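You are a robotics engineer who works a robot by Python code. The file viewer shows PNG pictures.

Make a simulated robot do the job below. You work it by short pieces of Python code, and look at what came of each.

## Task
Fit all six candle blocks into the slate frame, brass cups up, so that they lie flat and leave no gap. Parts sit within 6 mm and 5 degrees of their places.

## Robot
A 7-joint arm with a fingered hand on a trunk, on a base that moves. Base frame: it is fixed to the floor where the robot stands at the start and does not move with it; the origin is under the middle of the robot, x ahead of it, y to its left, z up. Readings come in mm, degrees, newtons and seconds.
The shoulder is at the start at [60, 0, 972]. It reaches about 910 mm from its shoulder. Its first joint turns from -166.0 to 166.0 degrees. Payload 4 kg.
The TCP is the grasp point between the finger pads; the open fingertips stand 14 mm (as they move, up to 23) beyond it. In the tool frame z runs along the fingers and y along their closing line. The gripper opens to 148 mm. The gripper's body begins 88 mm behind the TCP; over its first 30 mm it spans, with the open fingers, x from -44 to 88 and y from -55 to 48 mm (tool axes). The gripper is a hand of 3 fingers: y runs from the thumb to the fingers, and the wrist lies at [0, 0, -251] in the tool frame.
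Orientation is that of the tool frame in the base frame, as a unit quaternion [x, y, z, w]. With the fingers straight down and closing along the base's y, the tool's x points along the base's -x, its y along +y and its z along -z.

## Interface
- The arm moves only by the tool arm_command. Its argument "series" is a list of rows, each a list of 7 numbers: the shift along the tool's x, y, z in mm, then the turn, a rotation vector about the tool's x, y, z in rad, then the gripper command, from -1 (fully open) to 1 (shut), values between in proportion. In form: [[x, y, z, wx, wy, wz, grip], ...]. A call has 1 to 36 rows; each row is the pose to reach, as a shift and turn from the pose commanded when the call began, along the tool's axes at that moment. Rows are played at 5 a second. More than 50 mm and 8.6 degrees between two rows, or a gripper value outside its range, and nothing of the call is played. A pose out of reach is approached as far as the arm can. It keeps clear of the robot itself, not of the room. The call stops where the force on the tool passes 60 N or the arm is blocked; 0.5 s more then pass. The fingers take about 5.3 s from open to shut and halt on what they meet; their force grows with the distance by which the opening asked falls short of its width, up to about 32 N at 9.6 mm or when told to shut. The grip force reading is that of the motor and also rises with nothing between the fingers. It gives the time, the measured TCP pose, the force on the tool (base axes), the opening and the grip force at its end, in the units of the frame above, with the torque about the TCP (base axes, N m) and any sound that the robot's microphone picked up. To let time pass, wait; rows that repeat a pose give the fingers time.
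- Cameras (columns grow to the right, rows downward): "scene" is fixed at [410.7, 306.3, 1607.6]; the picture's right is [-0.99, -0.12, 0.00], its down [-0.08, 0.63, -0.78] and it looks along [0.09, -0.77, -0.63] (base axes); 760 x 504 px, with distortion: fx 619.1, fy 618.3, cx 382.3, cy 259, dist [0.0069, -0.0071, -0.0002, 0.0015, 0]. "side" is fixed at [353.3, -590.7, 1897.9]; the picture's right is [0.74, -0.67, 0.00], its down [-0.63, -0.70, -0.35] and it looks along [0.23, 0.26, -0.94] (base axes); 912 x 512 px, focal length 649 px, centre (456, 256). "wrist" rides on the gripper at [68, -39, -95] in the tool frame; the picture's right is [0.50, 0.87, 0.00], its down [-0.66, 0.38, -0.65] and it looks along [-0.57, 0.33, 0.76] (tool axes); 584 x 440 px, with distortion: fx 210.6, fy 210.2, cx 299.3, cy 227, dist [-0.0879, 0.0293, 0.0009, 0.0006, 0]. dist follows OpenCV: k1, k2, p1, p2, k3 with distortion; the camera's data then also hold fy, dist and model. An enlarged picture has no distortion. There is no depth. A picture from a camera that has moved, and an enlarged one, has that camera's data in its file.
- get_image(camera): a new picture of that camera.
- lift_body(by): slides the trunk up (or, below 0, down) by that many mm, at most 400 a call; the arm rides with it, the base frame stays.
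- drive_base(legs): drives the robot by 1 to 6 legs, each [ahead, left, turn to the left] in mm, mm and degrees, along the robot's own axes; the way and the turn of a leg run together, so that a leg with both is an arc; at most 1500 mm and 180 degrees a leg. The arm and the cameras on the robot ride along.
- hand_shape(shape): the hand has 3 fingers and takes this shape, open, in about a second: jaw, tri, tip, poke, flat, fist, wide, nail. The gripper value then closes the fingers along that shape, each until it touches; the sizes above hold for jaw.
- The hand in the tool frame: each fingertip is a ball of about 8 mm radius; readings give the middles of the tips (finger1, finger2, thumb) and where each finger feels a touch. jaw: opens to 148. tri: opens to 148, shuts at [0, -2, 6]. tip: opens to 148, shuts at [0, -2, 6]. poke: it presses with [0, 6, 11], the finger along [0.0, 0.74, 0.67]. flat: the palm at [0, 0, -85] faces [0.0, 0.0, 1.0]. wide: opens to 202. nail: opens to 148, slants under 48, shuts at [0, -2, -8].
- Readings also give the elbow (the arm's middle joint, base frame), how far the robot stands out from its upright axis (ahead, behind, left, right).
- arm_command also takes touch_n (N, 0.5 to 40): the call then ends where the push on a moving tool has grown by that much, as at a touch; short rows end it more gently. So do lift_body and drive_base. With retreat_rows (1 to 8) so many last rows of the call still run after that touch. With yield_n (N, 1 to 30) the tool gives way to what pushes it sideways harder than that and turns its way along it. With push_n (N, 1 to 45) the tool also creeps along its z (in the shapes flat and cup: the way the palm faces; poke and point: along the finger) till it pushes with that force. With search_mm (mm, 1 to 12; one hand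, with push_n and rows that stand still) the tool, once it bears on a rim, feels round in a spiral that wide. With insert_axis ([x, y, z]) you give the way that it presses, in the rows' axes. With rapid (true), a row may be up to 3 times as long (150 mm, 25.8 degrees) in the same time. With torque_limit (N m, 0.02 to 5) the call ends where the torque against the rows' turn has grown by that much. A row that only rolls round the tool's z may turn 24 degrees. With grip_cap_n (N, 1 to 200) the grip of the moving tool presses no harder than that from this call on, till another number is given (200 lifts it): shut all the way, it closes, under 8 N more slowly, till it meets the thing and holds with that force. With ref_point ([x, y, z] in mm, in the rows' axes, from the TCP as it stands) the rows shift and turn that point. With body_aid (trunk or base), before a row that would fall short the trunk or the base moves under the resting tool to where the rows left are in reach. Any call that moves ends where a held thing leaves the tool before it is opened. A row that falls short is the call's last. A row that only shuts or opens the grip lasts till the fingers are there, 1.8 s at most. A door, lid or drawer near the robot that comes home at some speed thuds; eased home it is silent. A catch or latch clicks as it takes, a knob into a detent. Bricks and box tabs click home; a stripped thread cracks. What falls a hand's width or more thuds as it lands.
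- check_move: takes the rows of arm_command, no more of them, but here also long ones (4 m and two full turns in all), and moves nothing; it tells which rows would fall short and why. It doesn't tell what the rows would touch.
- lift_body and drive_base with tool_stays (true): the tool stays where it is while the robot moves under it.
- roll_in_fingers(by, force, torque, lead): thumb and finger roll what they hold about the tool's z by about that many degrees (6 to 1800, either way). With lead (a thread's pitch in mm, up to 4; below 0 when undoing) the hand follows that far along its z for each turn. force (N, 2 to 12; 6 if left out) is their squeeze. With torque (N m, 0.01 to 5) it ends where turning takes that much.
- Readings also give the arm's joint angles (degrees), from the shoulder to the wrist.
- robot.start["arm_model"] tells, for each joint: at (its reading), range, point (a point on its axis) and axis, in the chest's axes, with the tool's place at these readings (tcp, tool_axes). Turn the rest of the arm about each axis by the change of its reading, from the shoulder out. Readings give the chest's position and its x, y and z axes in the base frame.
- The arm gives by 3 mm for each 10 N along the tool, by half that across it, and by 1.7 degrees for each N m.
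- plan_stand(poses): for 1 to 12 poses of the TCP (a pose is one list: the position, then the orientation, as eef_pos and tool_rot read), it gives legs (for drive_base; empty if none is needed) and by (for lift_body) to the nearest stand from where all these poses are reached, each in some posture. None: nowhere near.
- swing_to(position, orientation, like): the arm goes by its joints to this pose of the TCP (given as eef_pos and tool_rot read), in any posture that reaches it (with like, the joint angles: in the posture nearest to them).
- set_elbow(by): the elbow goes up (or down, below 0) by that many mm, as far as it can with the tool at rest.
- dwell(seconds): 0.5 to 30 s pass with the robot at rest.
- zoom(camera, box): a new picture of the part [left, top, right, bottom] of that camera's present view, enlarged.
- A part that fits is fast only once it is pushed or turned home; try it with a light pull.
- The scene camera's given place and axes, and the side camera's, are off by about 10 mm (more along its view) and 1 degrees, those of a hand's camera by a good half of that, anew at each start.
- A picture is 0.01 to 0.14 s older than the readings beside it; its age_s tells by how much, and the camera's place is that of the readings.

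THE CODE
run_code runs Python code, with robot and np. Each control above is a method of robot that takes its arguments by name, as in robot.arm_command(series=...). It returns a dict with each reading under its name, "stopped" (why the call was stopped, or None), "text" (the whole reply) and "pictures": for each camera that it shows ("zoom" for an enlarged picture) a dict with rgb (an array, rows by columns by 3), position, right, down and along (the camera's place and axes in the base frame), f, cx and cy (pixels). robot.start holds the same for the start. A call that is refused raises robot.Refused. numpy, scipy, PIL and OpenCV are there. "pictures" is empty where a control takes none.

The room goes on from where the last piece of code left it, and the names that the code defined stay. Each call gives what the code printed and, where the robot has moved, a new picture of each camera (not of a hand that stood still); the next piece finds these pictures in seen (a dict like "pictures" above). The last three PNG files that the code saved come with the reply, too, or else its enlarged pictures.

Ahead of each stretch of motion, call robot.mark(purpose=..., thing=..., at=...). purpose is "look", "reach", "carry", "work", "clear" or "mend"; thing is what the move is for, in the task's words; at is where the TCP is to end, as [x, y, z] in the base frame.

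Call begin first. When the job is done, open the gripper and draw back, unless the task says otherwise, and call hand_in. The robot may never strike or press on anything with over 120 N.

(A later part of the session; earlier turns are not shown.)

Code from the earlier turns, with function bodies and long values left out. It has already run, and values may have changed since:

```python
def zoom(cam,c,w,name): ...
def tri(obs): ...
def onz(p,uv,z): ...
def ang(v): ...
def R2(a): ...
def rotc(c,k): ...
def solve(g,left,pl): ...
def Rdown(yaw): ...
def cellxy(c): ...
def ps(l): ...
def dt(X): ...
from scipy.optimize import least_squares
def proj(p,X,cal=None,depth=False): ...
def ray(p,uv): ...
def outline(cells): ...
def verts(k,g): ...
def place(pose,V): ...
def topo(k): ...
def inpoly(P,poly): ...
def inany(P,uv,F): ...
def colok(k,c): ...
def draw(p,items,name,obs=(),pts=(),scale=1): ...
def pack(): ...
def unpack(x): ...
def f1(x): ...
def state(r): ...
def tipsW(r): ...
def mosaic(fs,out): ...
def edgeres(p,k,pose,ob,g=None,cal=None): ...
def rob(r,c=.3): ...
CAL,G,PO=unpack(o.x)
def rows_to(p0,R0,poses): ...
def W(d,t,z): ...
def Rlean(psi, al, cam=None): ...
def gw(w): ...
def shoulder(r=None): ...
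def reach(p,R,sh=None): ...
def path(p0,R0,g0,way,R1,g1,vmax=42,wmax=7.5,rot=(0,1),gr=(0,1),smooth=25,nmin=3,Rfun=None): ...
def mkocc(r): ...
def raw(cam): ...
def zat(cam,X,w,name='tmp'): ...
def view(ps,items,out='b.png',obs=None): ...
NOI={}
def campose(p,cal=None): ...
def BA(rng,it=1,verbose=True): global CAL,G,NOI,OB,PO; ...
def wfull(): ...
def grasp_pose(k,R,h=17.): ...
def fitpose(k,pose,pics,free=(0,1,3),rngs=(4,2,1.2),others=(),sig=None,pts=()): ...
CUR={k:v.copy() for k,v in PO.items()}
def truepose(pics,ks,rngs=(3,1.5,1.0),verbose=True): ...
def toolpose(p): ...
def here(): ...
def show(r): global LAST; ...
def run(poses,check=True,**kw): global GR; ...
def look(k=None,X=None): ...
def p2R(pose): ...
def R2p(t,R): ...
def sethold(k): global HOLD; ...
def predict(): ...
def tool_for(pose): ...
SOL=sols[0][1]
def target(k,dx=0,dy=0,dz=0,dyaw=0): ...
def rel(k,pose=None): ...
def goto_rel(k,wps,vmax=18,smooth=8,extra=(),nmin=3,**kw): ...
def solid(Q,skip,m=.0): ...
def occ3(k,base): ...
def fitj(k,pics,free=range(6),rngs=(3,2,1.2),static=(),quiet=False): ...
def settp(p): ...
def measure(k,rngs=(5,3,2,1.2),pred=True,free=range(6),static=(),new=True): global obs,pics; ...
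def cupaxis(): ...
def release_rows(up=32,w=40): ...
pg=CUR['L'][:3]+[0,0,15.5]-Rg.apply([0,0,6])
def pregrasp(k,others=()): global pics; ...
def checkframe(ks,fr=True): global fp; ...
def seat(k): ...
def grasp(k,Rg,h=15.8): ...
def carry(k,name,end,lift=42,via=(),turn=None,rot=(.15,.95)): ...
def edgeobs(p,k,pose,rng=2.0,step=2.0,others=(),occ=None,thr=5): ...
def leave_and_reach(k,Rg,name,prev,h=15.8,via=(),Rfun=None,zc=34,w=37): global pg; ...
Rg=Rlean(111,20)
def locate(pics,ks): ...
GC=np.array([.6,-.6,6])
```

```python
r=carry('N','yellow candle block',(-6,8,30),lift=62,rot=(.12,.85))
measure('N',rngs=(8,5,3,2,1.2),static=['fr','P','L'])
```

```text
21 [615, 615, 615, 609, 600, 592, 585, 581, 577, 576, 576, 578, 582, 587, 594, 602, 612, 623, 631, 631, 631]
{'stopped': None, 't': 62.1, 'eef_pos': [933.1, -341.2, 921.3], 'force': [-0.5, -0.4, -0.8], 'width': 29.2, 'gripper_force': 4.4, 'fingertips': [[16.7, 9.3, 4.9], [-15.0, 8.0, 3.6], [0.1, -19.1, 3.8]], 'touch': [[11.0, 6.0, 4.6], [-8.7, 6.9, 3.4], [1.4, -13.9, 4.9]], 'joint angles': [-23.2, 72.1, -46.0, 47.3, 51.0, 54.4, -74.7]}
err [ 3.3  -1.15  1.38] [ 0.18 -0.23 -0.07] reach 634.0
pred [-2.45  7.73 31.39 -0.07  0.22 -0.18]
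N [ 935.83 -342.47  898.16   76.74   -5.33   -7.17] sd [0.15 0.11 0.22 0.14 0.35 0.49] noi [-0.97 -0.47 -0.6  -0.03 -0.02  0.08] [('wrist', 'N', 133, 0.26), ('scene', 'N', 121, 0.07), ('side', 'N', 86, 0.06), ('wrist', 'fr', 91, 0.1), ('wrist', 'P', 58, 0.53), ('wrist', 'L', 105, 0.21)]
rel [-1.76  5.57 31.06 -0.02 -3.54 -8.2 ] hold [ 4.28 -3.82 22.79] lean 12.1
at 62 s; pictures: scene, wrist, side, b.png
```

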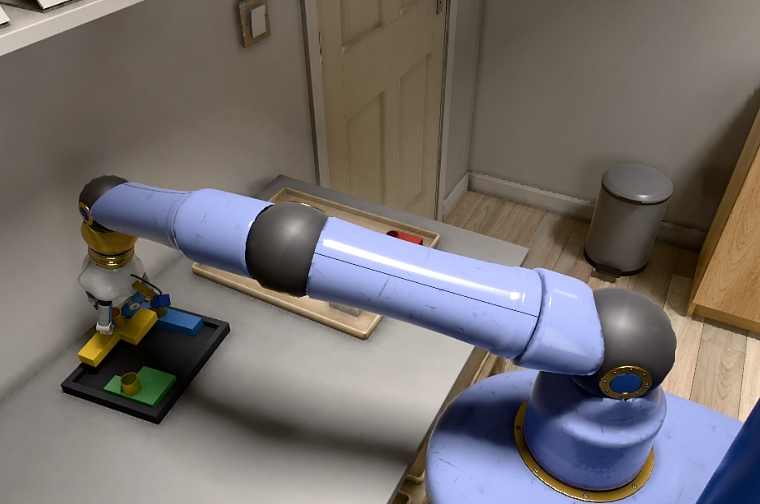

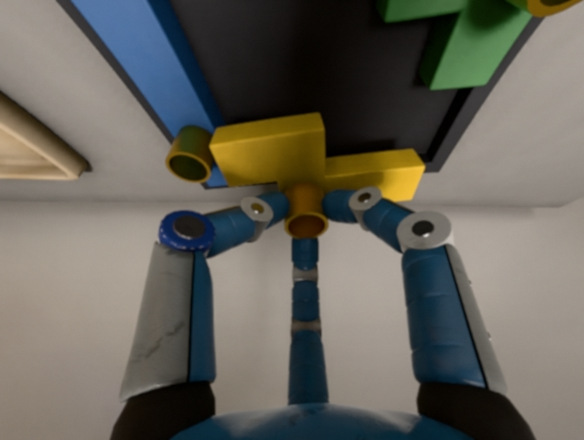

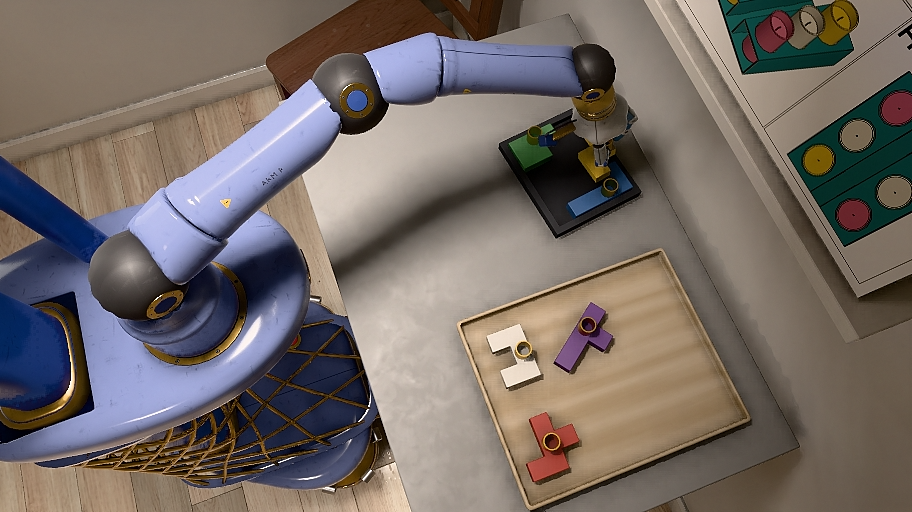

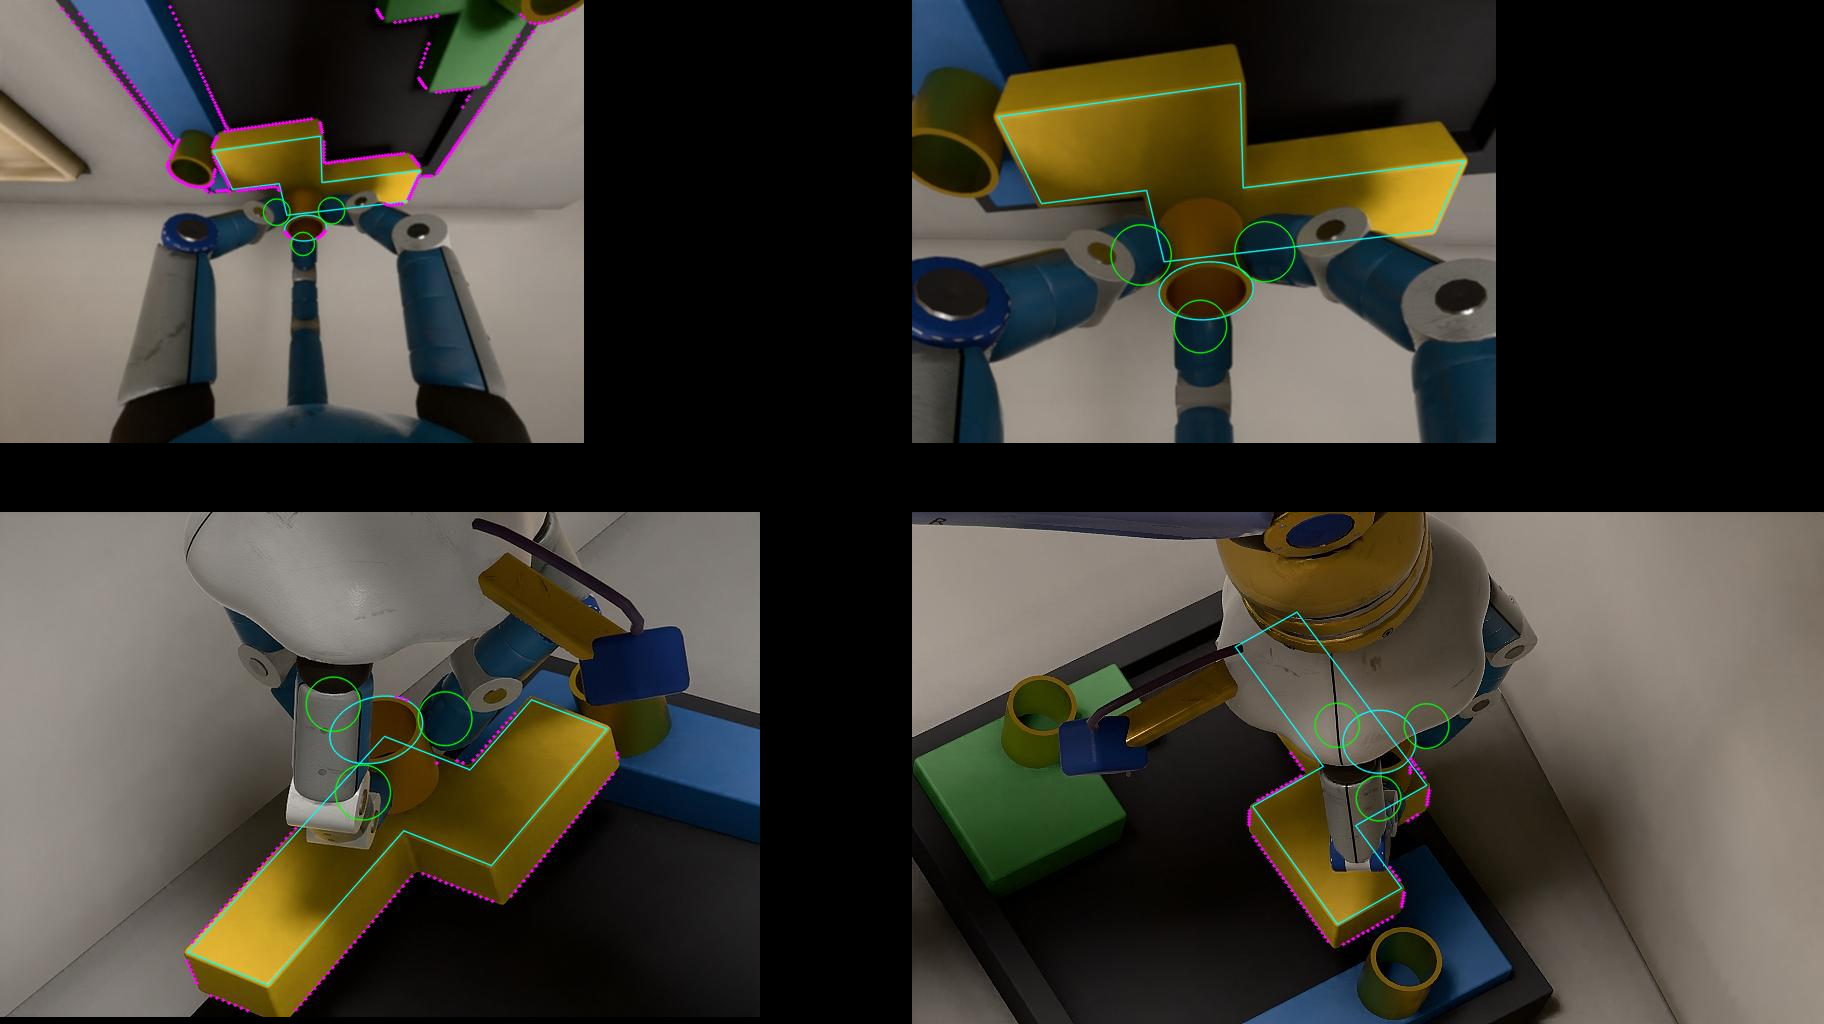

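```python
def target(k,dx=0,dy=0,dz=0,dyaw=0,rx=0,ry=0):
    (cx,cy),q=SOL[k];f=CUR['fr']
    return np.r_[f[:2]+R2(f[3])@(G['pitch']*np.array([cx-2,cy-2.5])+[dx,dy]),f[2]-G['fd']+G['h']+dz,f[3]+90*q+dyaw,R2(f[3])@[rx,ry]]
for ry in(-2,-3,-4,-5): print(ry,reach(*tool_for(target('N',-4.5,3,24,0,0,ry))),reach(*tool_for(target('N',-4,2.5,5,0,0,ry))),reach(*tool_for(target('N',1,-1,0,0,0,ry))))
ry=next(v for v in(-2,-2.5,-3,-3.5,-4,-4.5,-5) if reach(*tool_for(target('N',1,-1,0,0,0,v)))<657.5);print(ry)
r=goto_rel('N',[(-5,3.5,24,0,0,ry),(-4.5,2.5,6,0,0,ry)],vmax=10,smooth=4)
measure('N',rngs=(5,3,2,1.2),static=['fr','P','L'])
```

```text
-2 659.5525057752271 659.9100352217533 665.1355337368842
-3 654.8845669121854 655.2729086575315 660.5081958086587
-4 650.2364272905232 650.6583895719765 655.9041916152677
-5 645.6099456647546 646.0683830204343 651.3254332147224
-4
{'stopped': None, 't': 63.5, 'eef_pos': [931.4, -345.0, 896.3], 'force': [-0.2, 0.1, -1.0], 'width': 29.2, 'gripper_force': 5.0, 'fingertips': [[16.7, 9.3, 4.9], [-15.0, 8.0, 3.6], [0.1, -19.1, 3.8]], 'touch': [[11.0, 6.0, 5.1], [-9.2, 7.2, 3.6], [2.3, -14.6, 5.5]], 'joint angles': [-17.2, 77.6, -44.1, 35.8, 50.9, 61.5, -71.4]}
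err [-0.99  0.8   0.98] [ 0.03  0.   -0.2 ] reach 649.0
pred [-5.65  3.06  6.98 -0.2   0.01 -3.99]
N [ 932.4  -344.76  874.39   76.56   -1.19   -4.43] sd [0.16 0.12 0.24 0.16 0.39 0.52] noi [-0.42  0.34  0.98 -0.16  0.06 -0.08] [('wrist', 'N', 134, 0.19), ('scene', 'N', 133, 0.04), ('side', 'N', 58, 0.09), ('wrist', 'fr', 96, 0.09), ('wrist', 'P', 55, 0.42), ('wrist', 'L', 88, 0.26)]
rel [-4.57  2.55  7.29 -0.19 -0.14 -4.59] hold [ 4.29 -3.91 22.47] lean 11.7
at 64 s; pictures: scene, wrist, side, b.png
```

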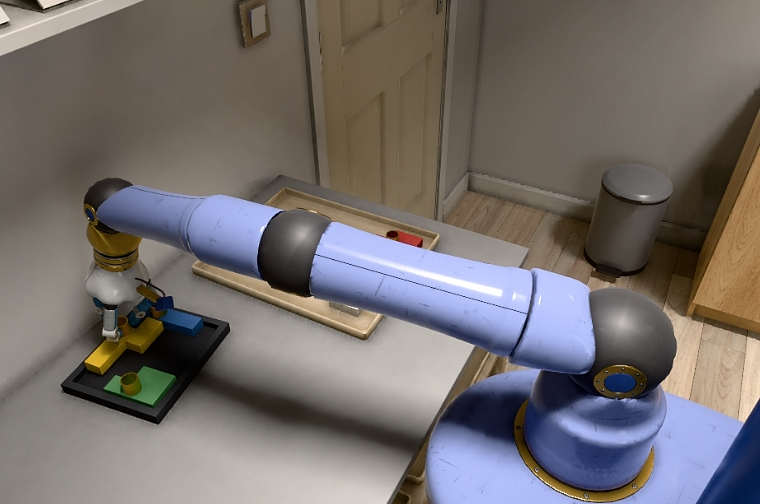

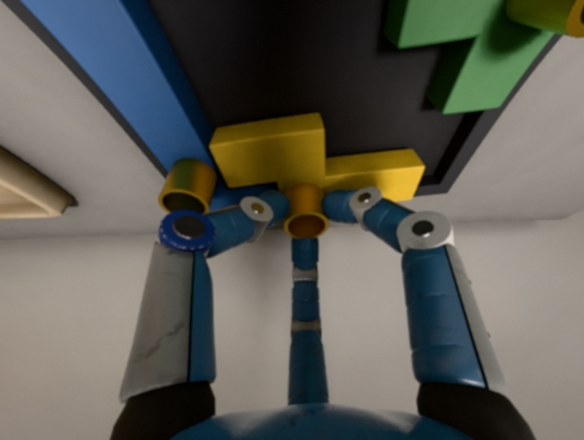

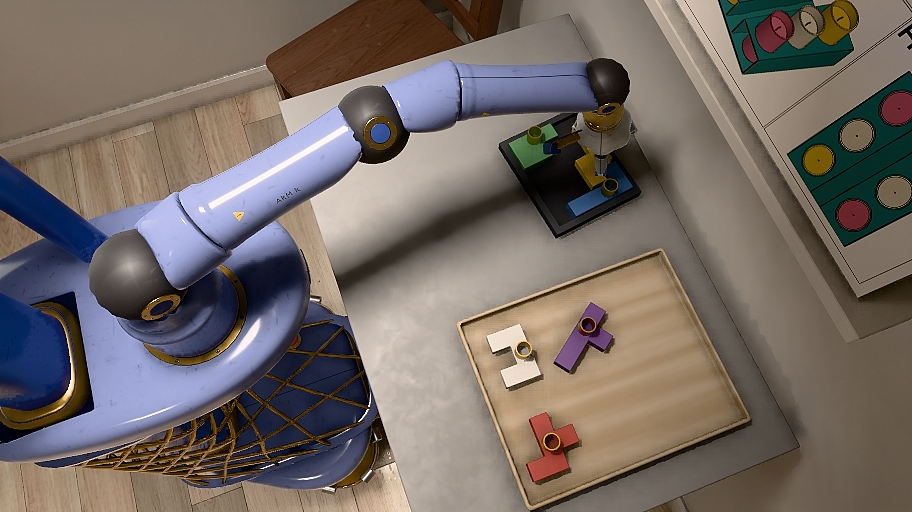

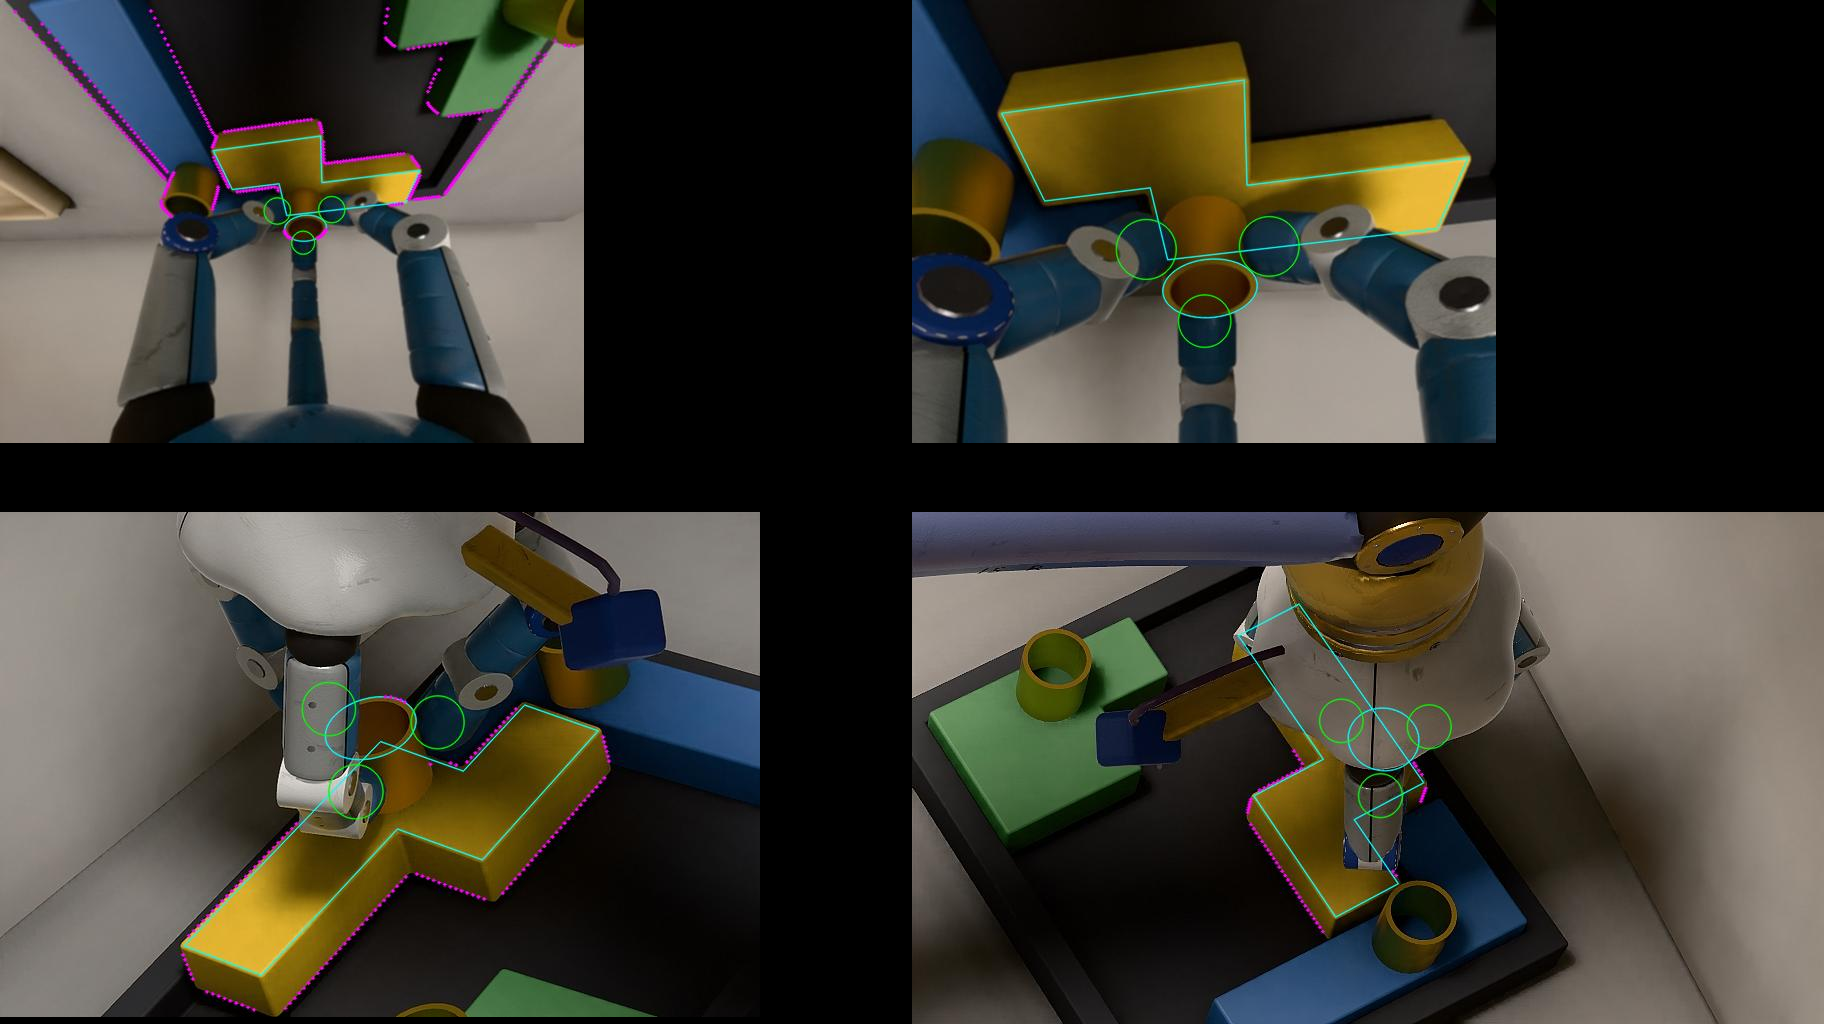

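```python
r=goto_rel('N',[(-2,-.9,3.6,0,0,-4.5),(-.3,-1.3,.6,0,0,-4.5),(2.4,-1.4,0,0,0,-4.5)],vmax=2.5,smooth=1.5)
measure('N',rngs=(5,3,2,1.2),static=['fr','P','L'])
```

```text
{'stopped': None, 't': 65.3, 'eef_pos': [936.7, -351.4, 888.8], 'force': [0.1, 1.9, 2.0], 'width': 30.2, 'gripper_force': 5.1, 'fingertips': [[17.7, 10.3, 4.2], [-14.8, 8.7, 4.1], [0.1, -19.1, 3.8]], 'touch': [[12.2, 5.3, 4.7], [-8.8, 6.9, 3.0], [1.8, -14.0, 4.9]], 'joint angles': [-14.5, 80.9, -44.2, 28.6, 50.4, 63.5, -68.8]}
err [-0.29 -0.29 -0.36] [-0.06  0.23 -0.26] reach 658.0
pred [ 2.1  -1.8  -0.36 -0.25 -0.13 -4.29]
N [ 935.98 -349.93  867.59   76.77   -0.01   -0.4 ] sd [0.14 0.13 0.23 0.16 0.34 0.47] noi [-0.23 -0.97 -0.46 -0.18  0.08 -0.12] [('wrist', 'N', 137, 0.14), ('scene', 'N', 132, 0.04), ('side', 'N', 42, 0.16), ('wrist', 'fr', 101, 0.1), ('wrist', 'P', 47, 0.38), ('wrist', 'L', 83, 0.17)]
rel [ 0.1  -1.66  0.5   0.02  0.08 -0.39] hold [ 5.18 -4.36 21.04] lean 15.7
at 65 s; pictures: scene, wrist, side, b.png
```

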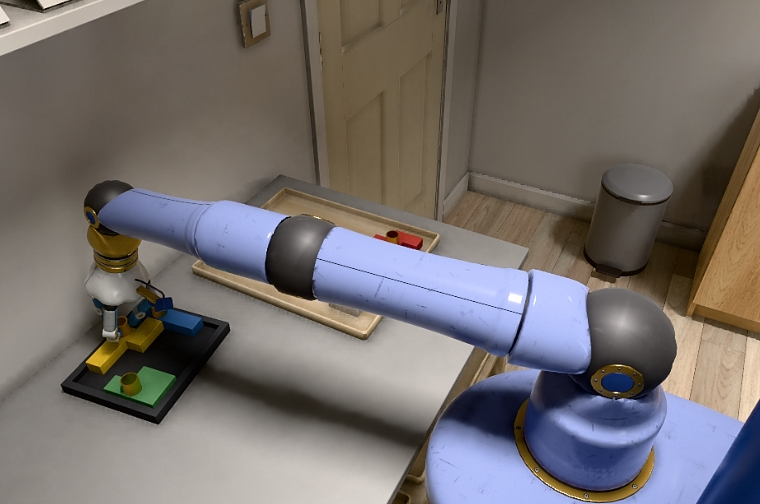

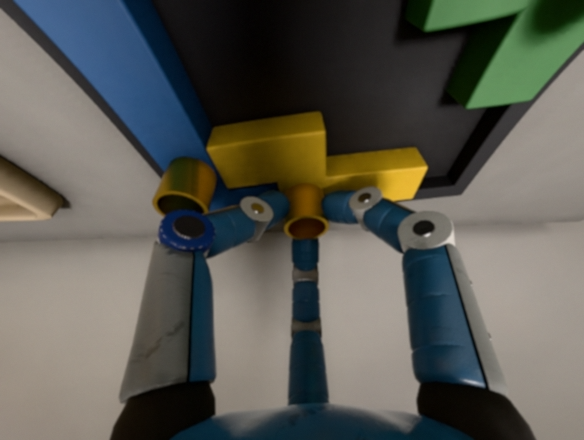

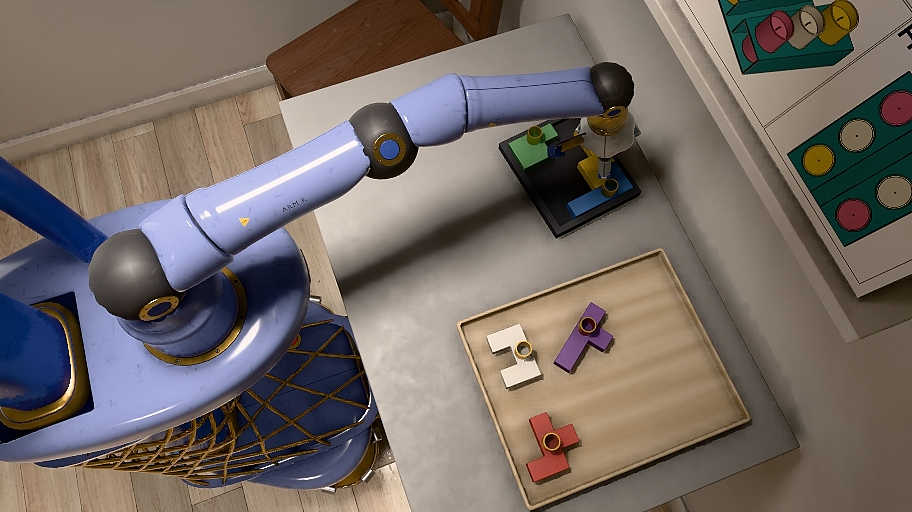

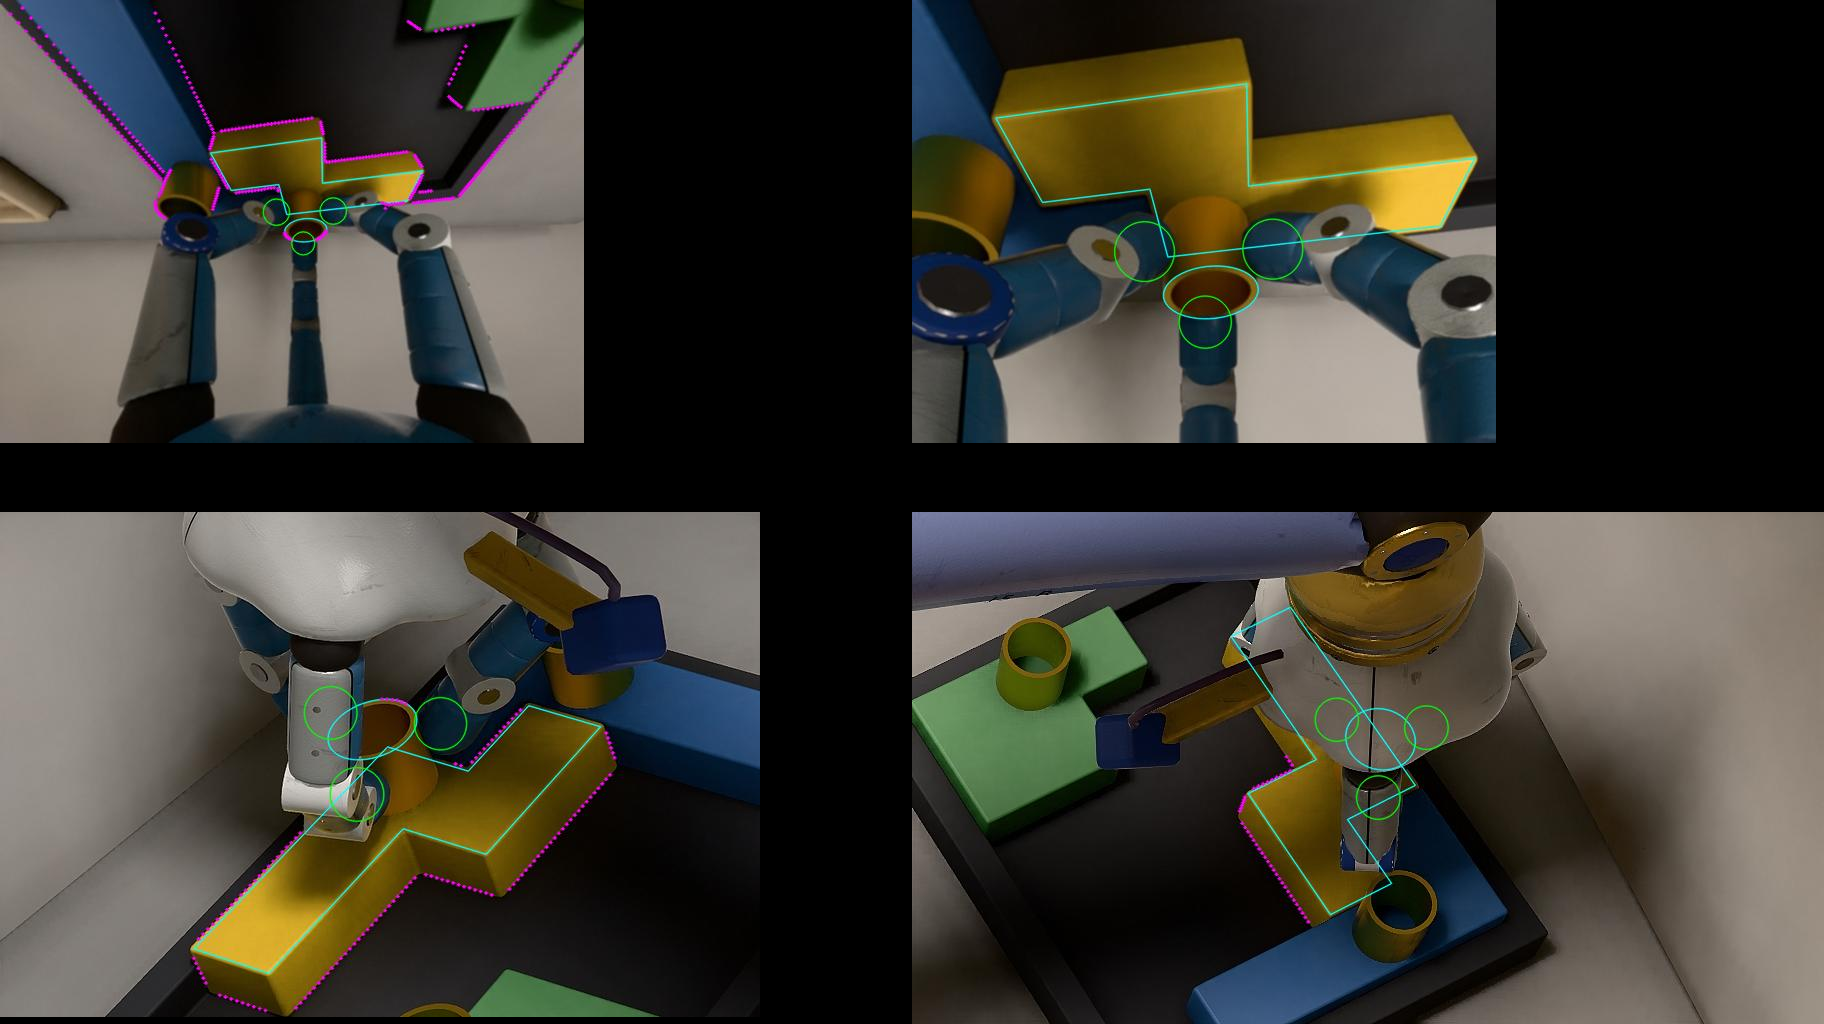

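```python
Rg=Rlean(2,12.5,182)
r=leave_and_reach('F',Rg,'red candle block','yellow candle block',h=17.5,via=[W(850,-200,950)],zc=36,w=36)
seat('N');pregrasp('F');checkframe('PLN')
```

```text
17 reach grasp 601.8786311756209 max 656.2175435609444
{'stopped': None, 't': 66.6, 'eef_pos': [937.1, -351.9, 888.6], 'force': [0.1, 0.5, 0.5], 'mean force': [-0.48, 0.55, 0.46], 'width': 35.3, 'gripper_force': 0.1, 'fingertips': [[20.4, 11.9, 4.4], [-21.2, 12.4, 5.0], [-0.6, -24.4, 4.7]], 'joint angles': [-14.4, 80.9, -44.2, 28.7, 50.4, 63.3, -68.9]}
err [ 1.13 -0.72 -0.06] [ 0.1   0.04 -0.13] reach 657.9
{'stopped': None, 't': 70.4, 'eef_pos': [519.0, -639.5, 917.6], 'force': [-0.3, -0.6, -0.4], 'width': 41.6, 'gripper_force': 0.1, 'fingertips': [[24.7, 14.3, 5.6], [-24.7, 15.1, 6.5], [0.5, -29.5, 6.5]], 'joint angles': [13.0, 67.2, -48.4, 61.1, 35.7, 76.5, -116.5]}
err [-0.96 -1.76 -0.12] [0.1  0.56 0.06] reach 605.0
noi [ 1.12 -0.46 -1.42  0.    0.05  0.04] [('F', 151, 0.22)]
frame moved [ 0.02  0.03 -0.  ]
P [-1.05  0.99  0.   -0.04  0.    0.  ]
L [ 0.78 -0.76  0.   -0.06  0.    0.  ]
N [ 0.71 -1.91  0.   -0.12  0.    0.  ]
at 70 s; pictures: scene, wrist, side, b.png, c.png
```

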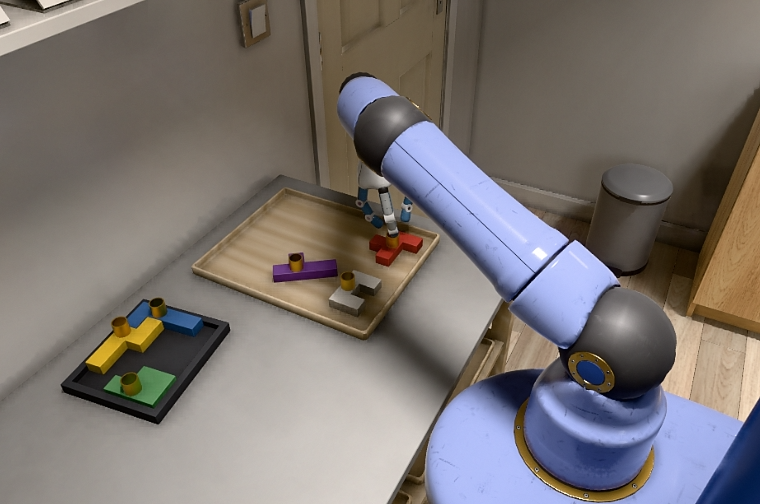

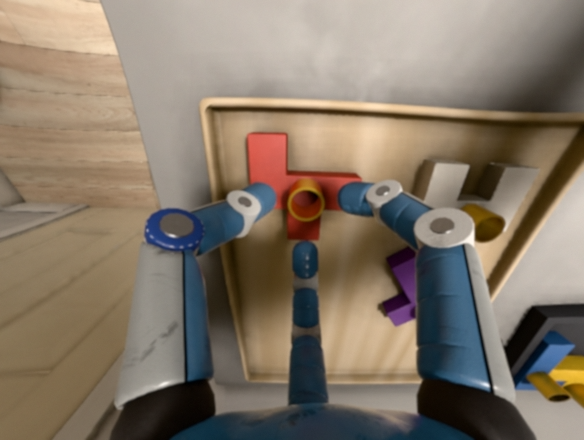

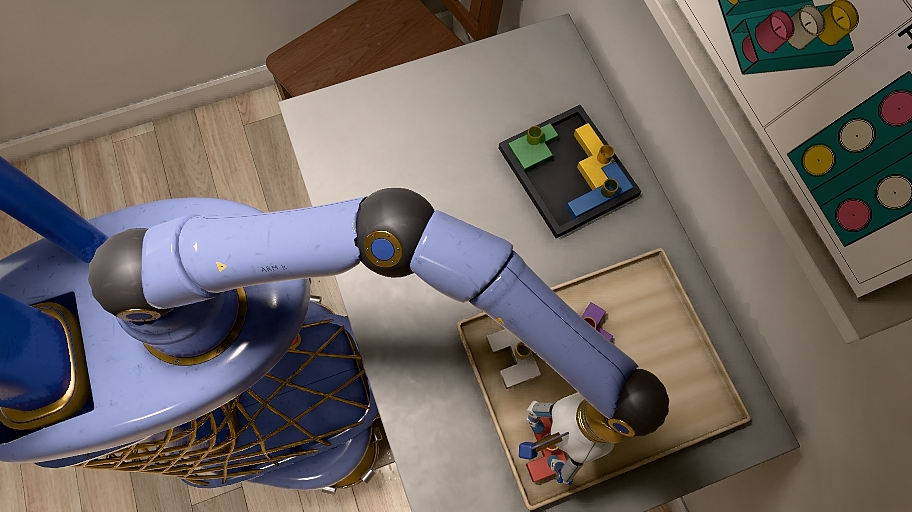

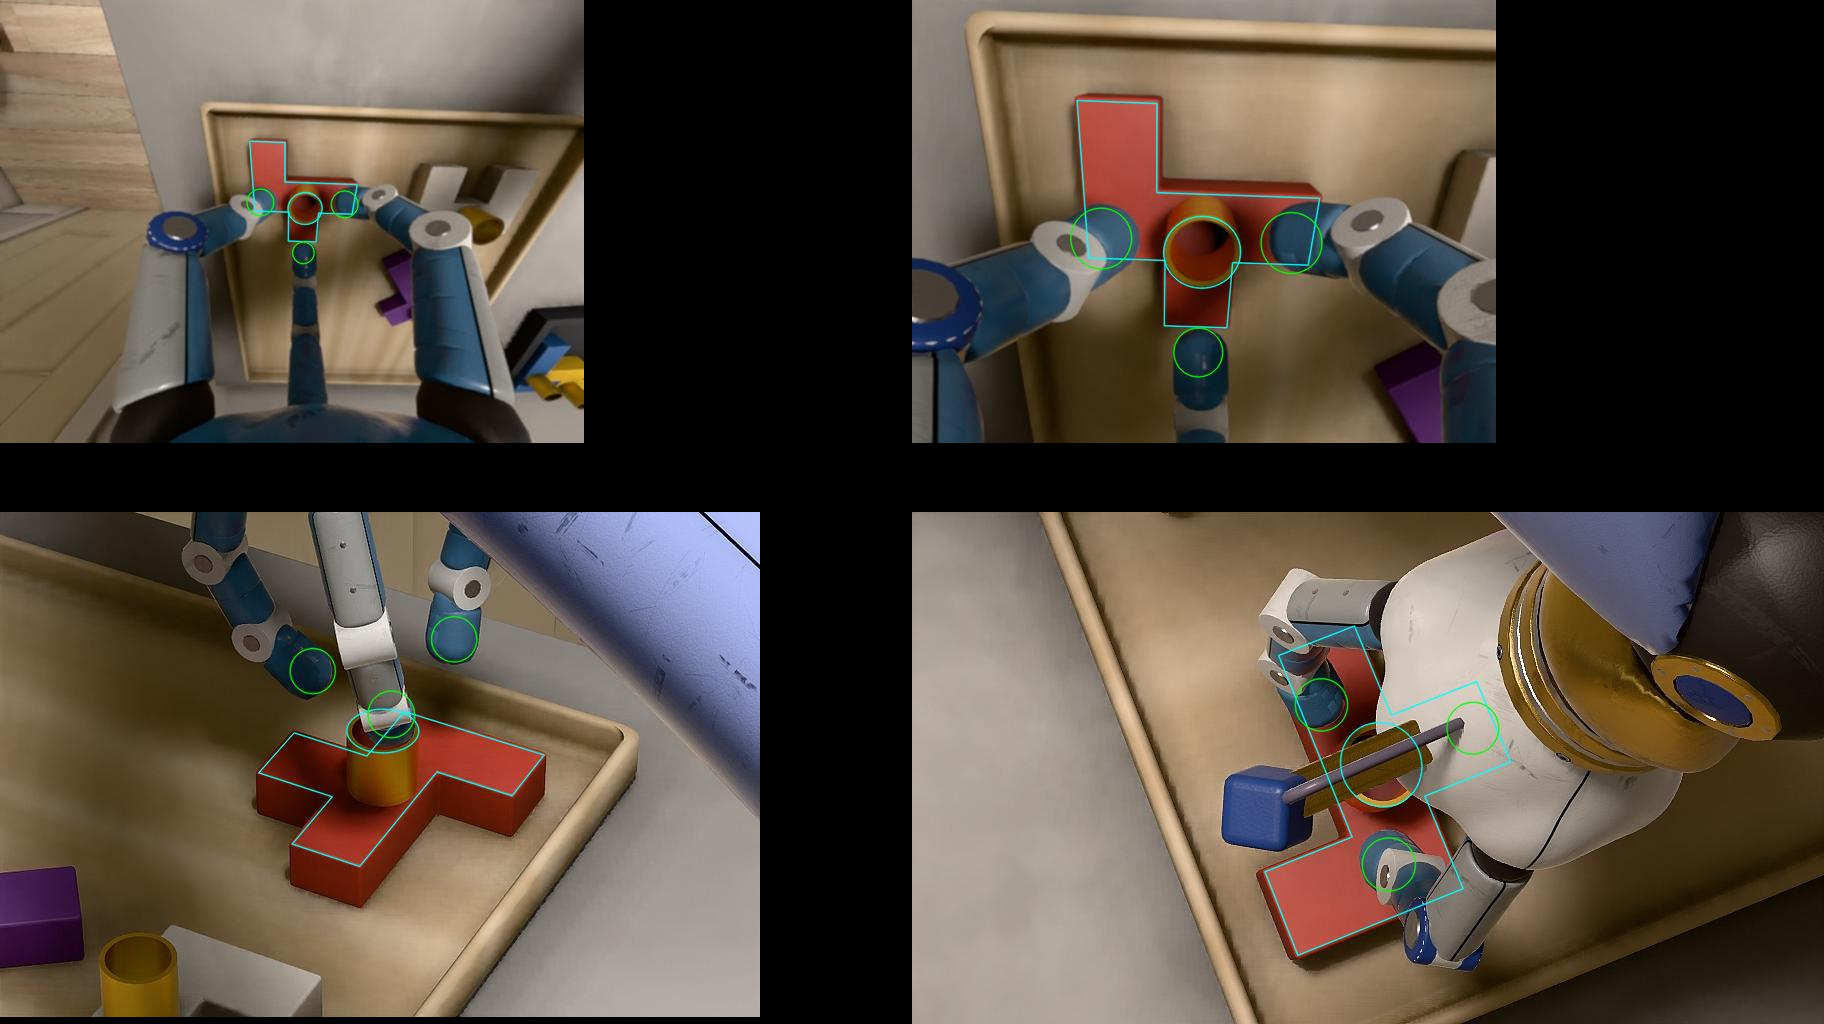

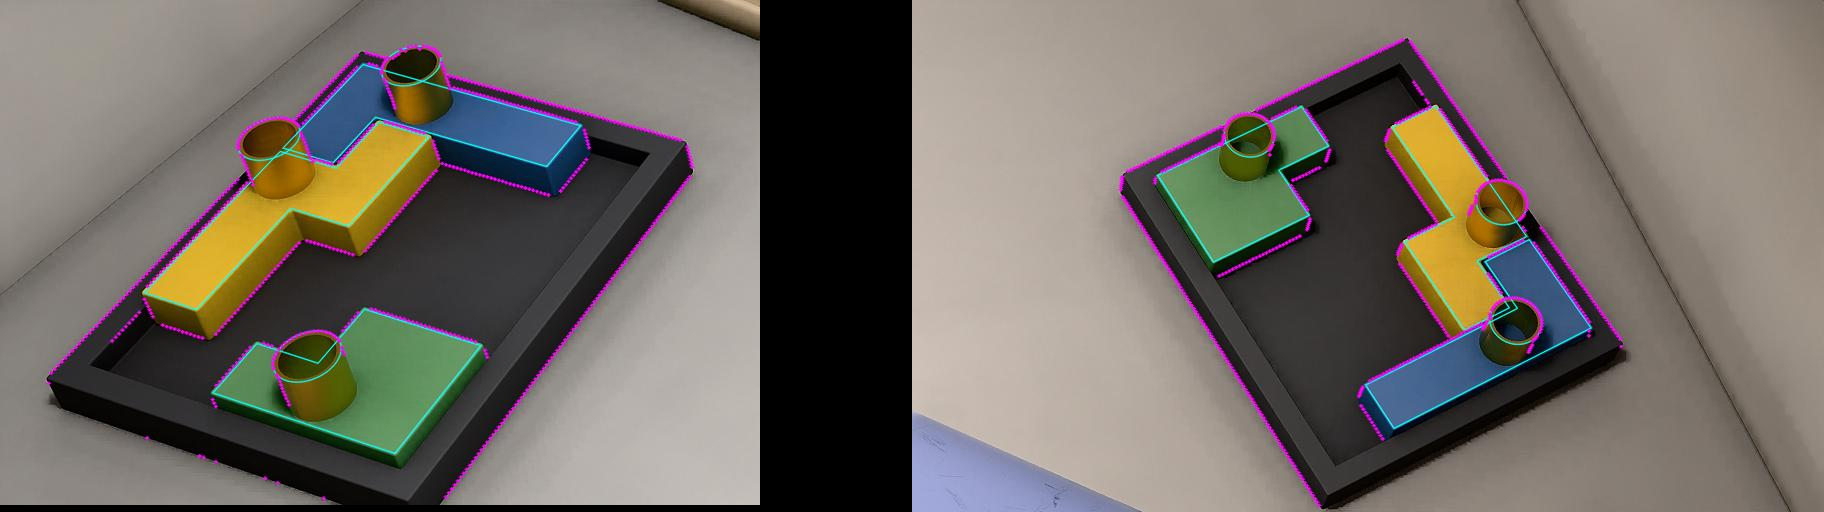

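```python
GC=np.array([.8,-.6,6])
r=grasp('F',Rg,h=16.5)
measure('F',rngs=(3,2,1.2),pred=False,static=['Y'])
```

```text
{'stopped': None, 't': 73.5, 'eef_pos': [523.1, -640.8, 887.0], 'force': [-0.8, 0.8, -0.3], 'mean force': [-0.34, -0.05, 0.32], 'width': 20.9, 'gripper_force': 2.7, 'fingertips': [[18.7, 10.1, 6.2], [-14.3, 8.0, 5.7], [0.4, -17.5, 5.8]], 'touch': [[13.7, 7.1, 5.3], [-9.9, 6.1, 6.8], [0.2, -12.5, 6.1]], 'joint angles': [13.4, 70.5, -48.3, 60.4, 38.2, 74.3, -116.8]}
err [ 2.14 -3.58  0.95] [0.16 0.09 0.09] reach 606.8
F [ 519.2  -637.58  863.8   -20.9    -0.05   -0.16] sd [0.09 0.15 0.17 0.15 0.28 0.22] noi [ 1.3  -0.52 -0.38  0.03  0.04  0.02] [('wrist', 'F', 109, 0.13), ('scene', 'F', 107, 0.04), ('side', 'F', 34, 0.07)]
rel [-309.61 -437.24   -3.29  172.35   -0.01   -0.16] hold [-0.74  1.49 23.59] lean 12.8
at 74 s; pictures: scene, wrist, side, b.png
```

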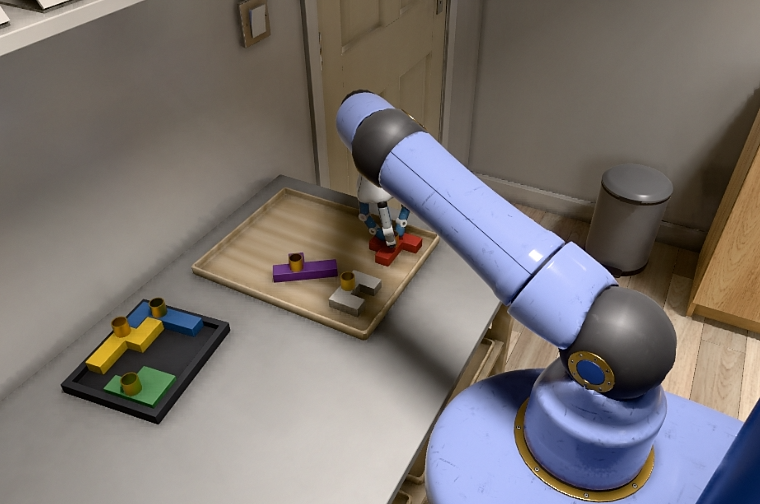

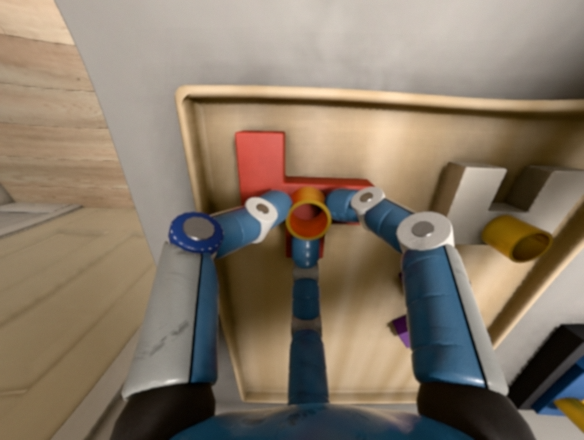

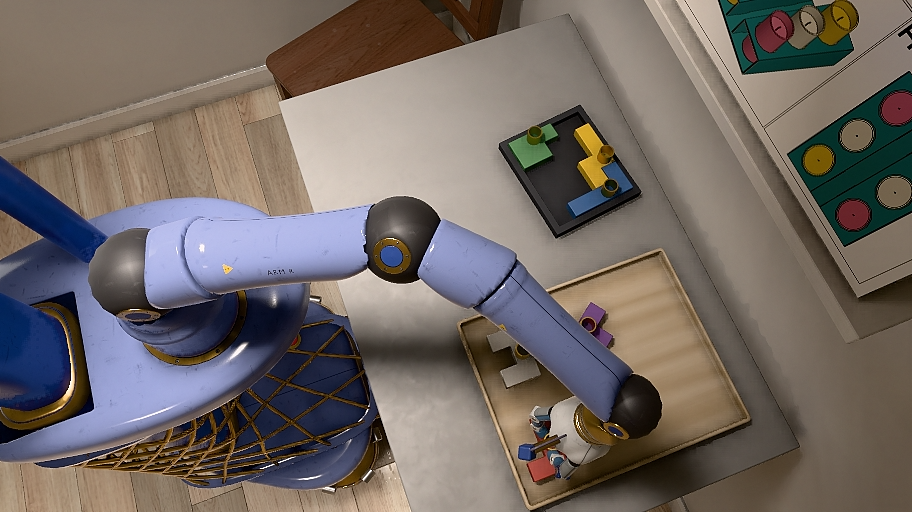

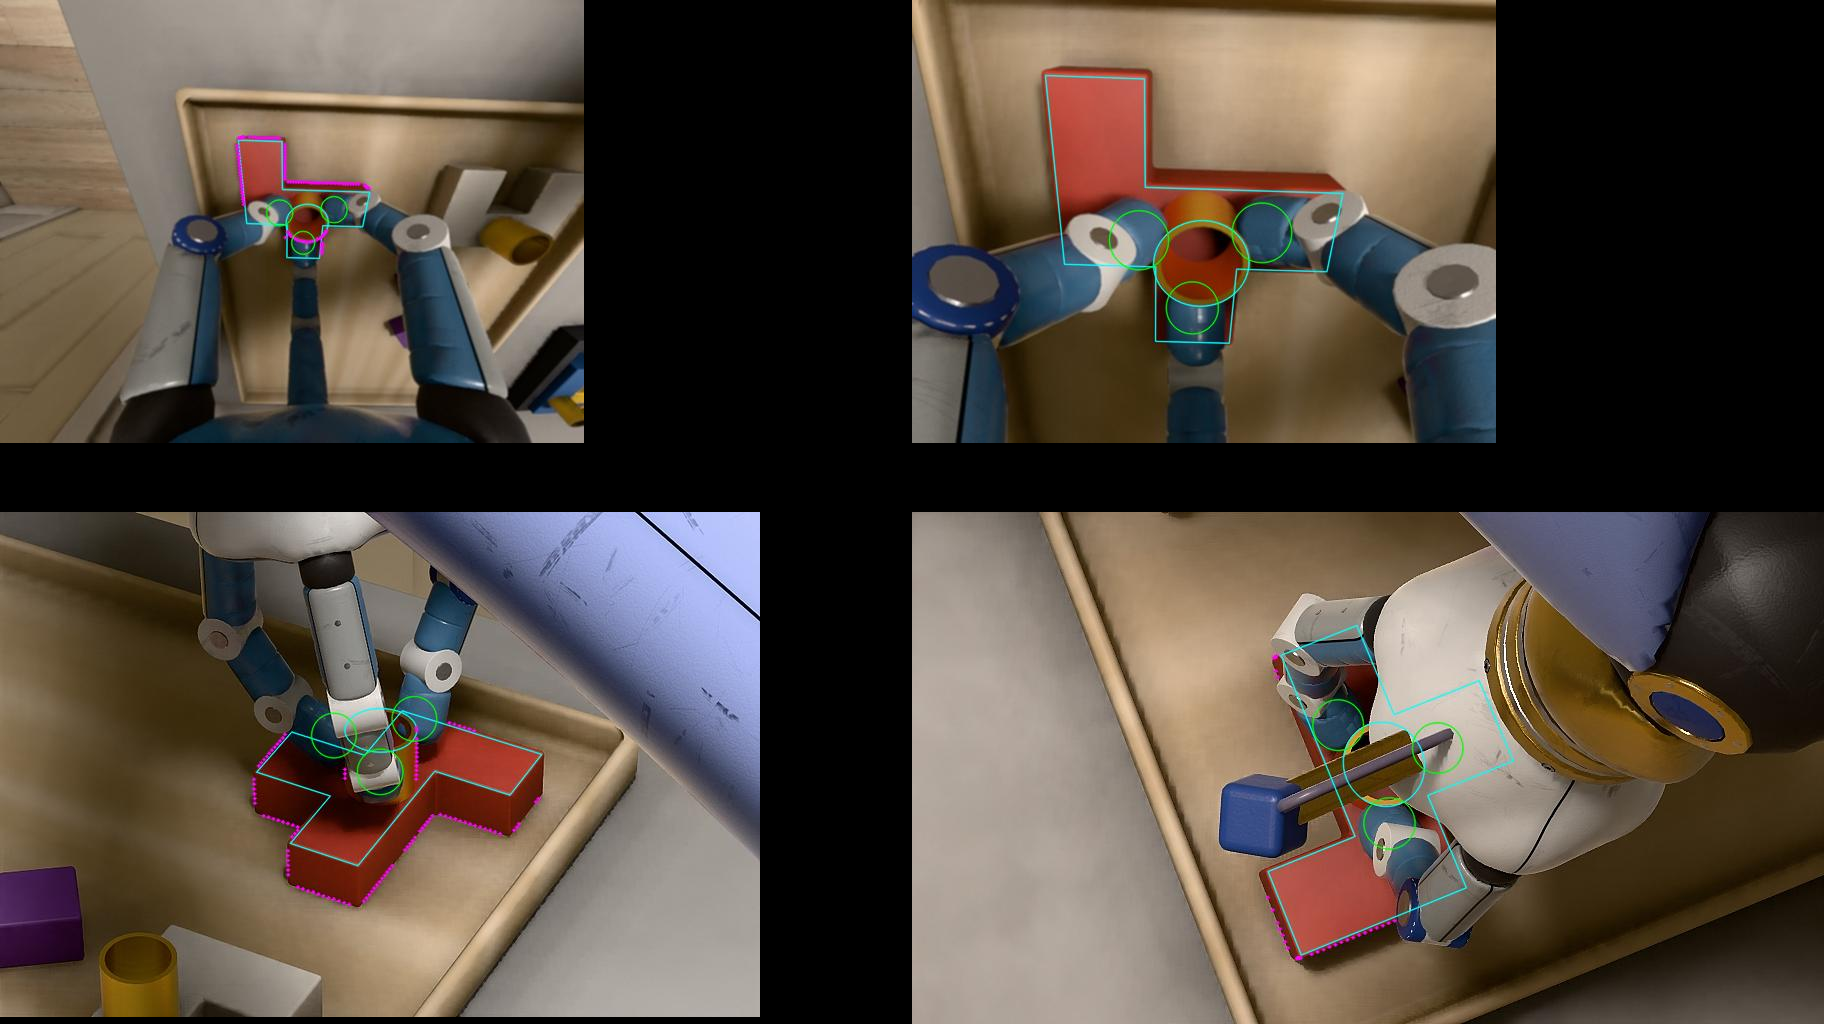

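```python
p,R=here();r=run([(p,R,gw(18.5))],check=False,grip_cap_n=5)
measure('F',rngs=(3,2,1.2),pred=False)
```

```text
{'stopped': None, 't': 74.1, 'eef_pos': [523.1, -640.8, 887.0], 'force': [-0.1, 0.8, 0.3], 'mean force': [0.08, 0.01, -0.05], 'width': 21.6, 'gripper_force': 3.8, 'fingertips': [[16.6, 10.1, 6.2], [-14.2, 7.5, 5.5], [0.4, -17.5, 5.8]], 'touch': [[13.6, 7.2, 4.6], [-7.5, 5.6, 5.2], [0.8, -12.0, 6.2]], 'joint angles': [13.4, 70.5, -48.3, 60.4, 38.2, 74.3, -116.8]}
err [ 0.21 -1.53 -0.17] [-0.05 -0.01  0.  ] reach 606.8
F [ 519.2  -637.59  863.78  -20.91   -0.08   -0.17] sd [0.09 0.15 0.17 0.15 0.28 0.23] noi [ 1.36 -0.37 -0.55  0.03  0.03  0.02] [('wrist', 'F', 108, 0.13), ('scene', 'F', 104, 0.04), ('side', 'F', 34, 0.06)]
rel [-309.62 -437.25   -3.32  172.35   -0.04   -0.18] hold [-0.75  1.42 23.73] lean 12.9
at 74 s; pictures: scene, wrist, side, b.png
```

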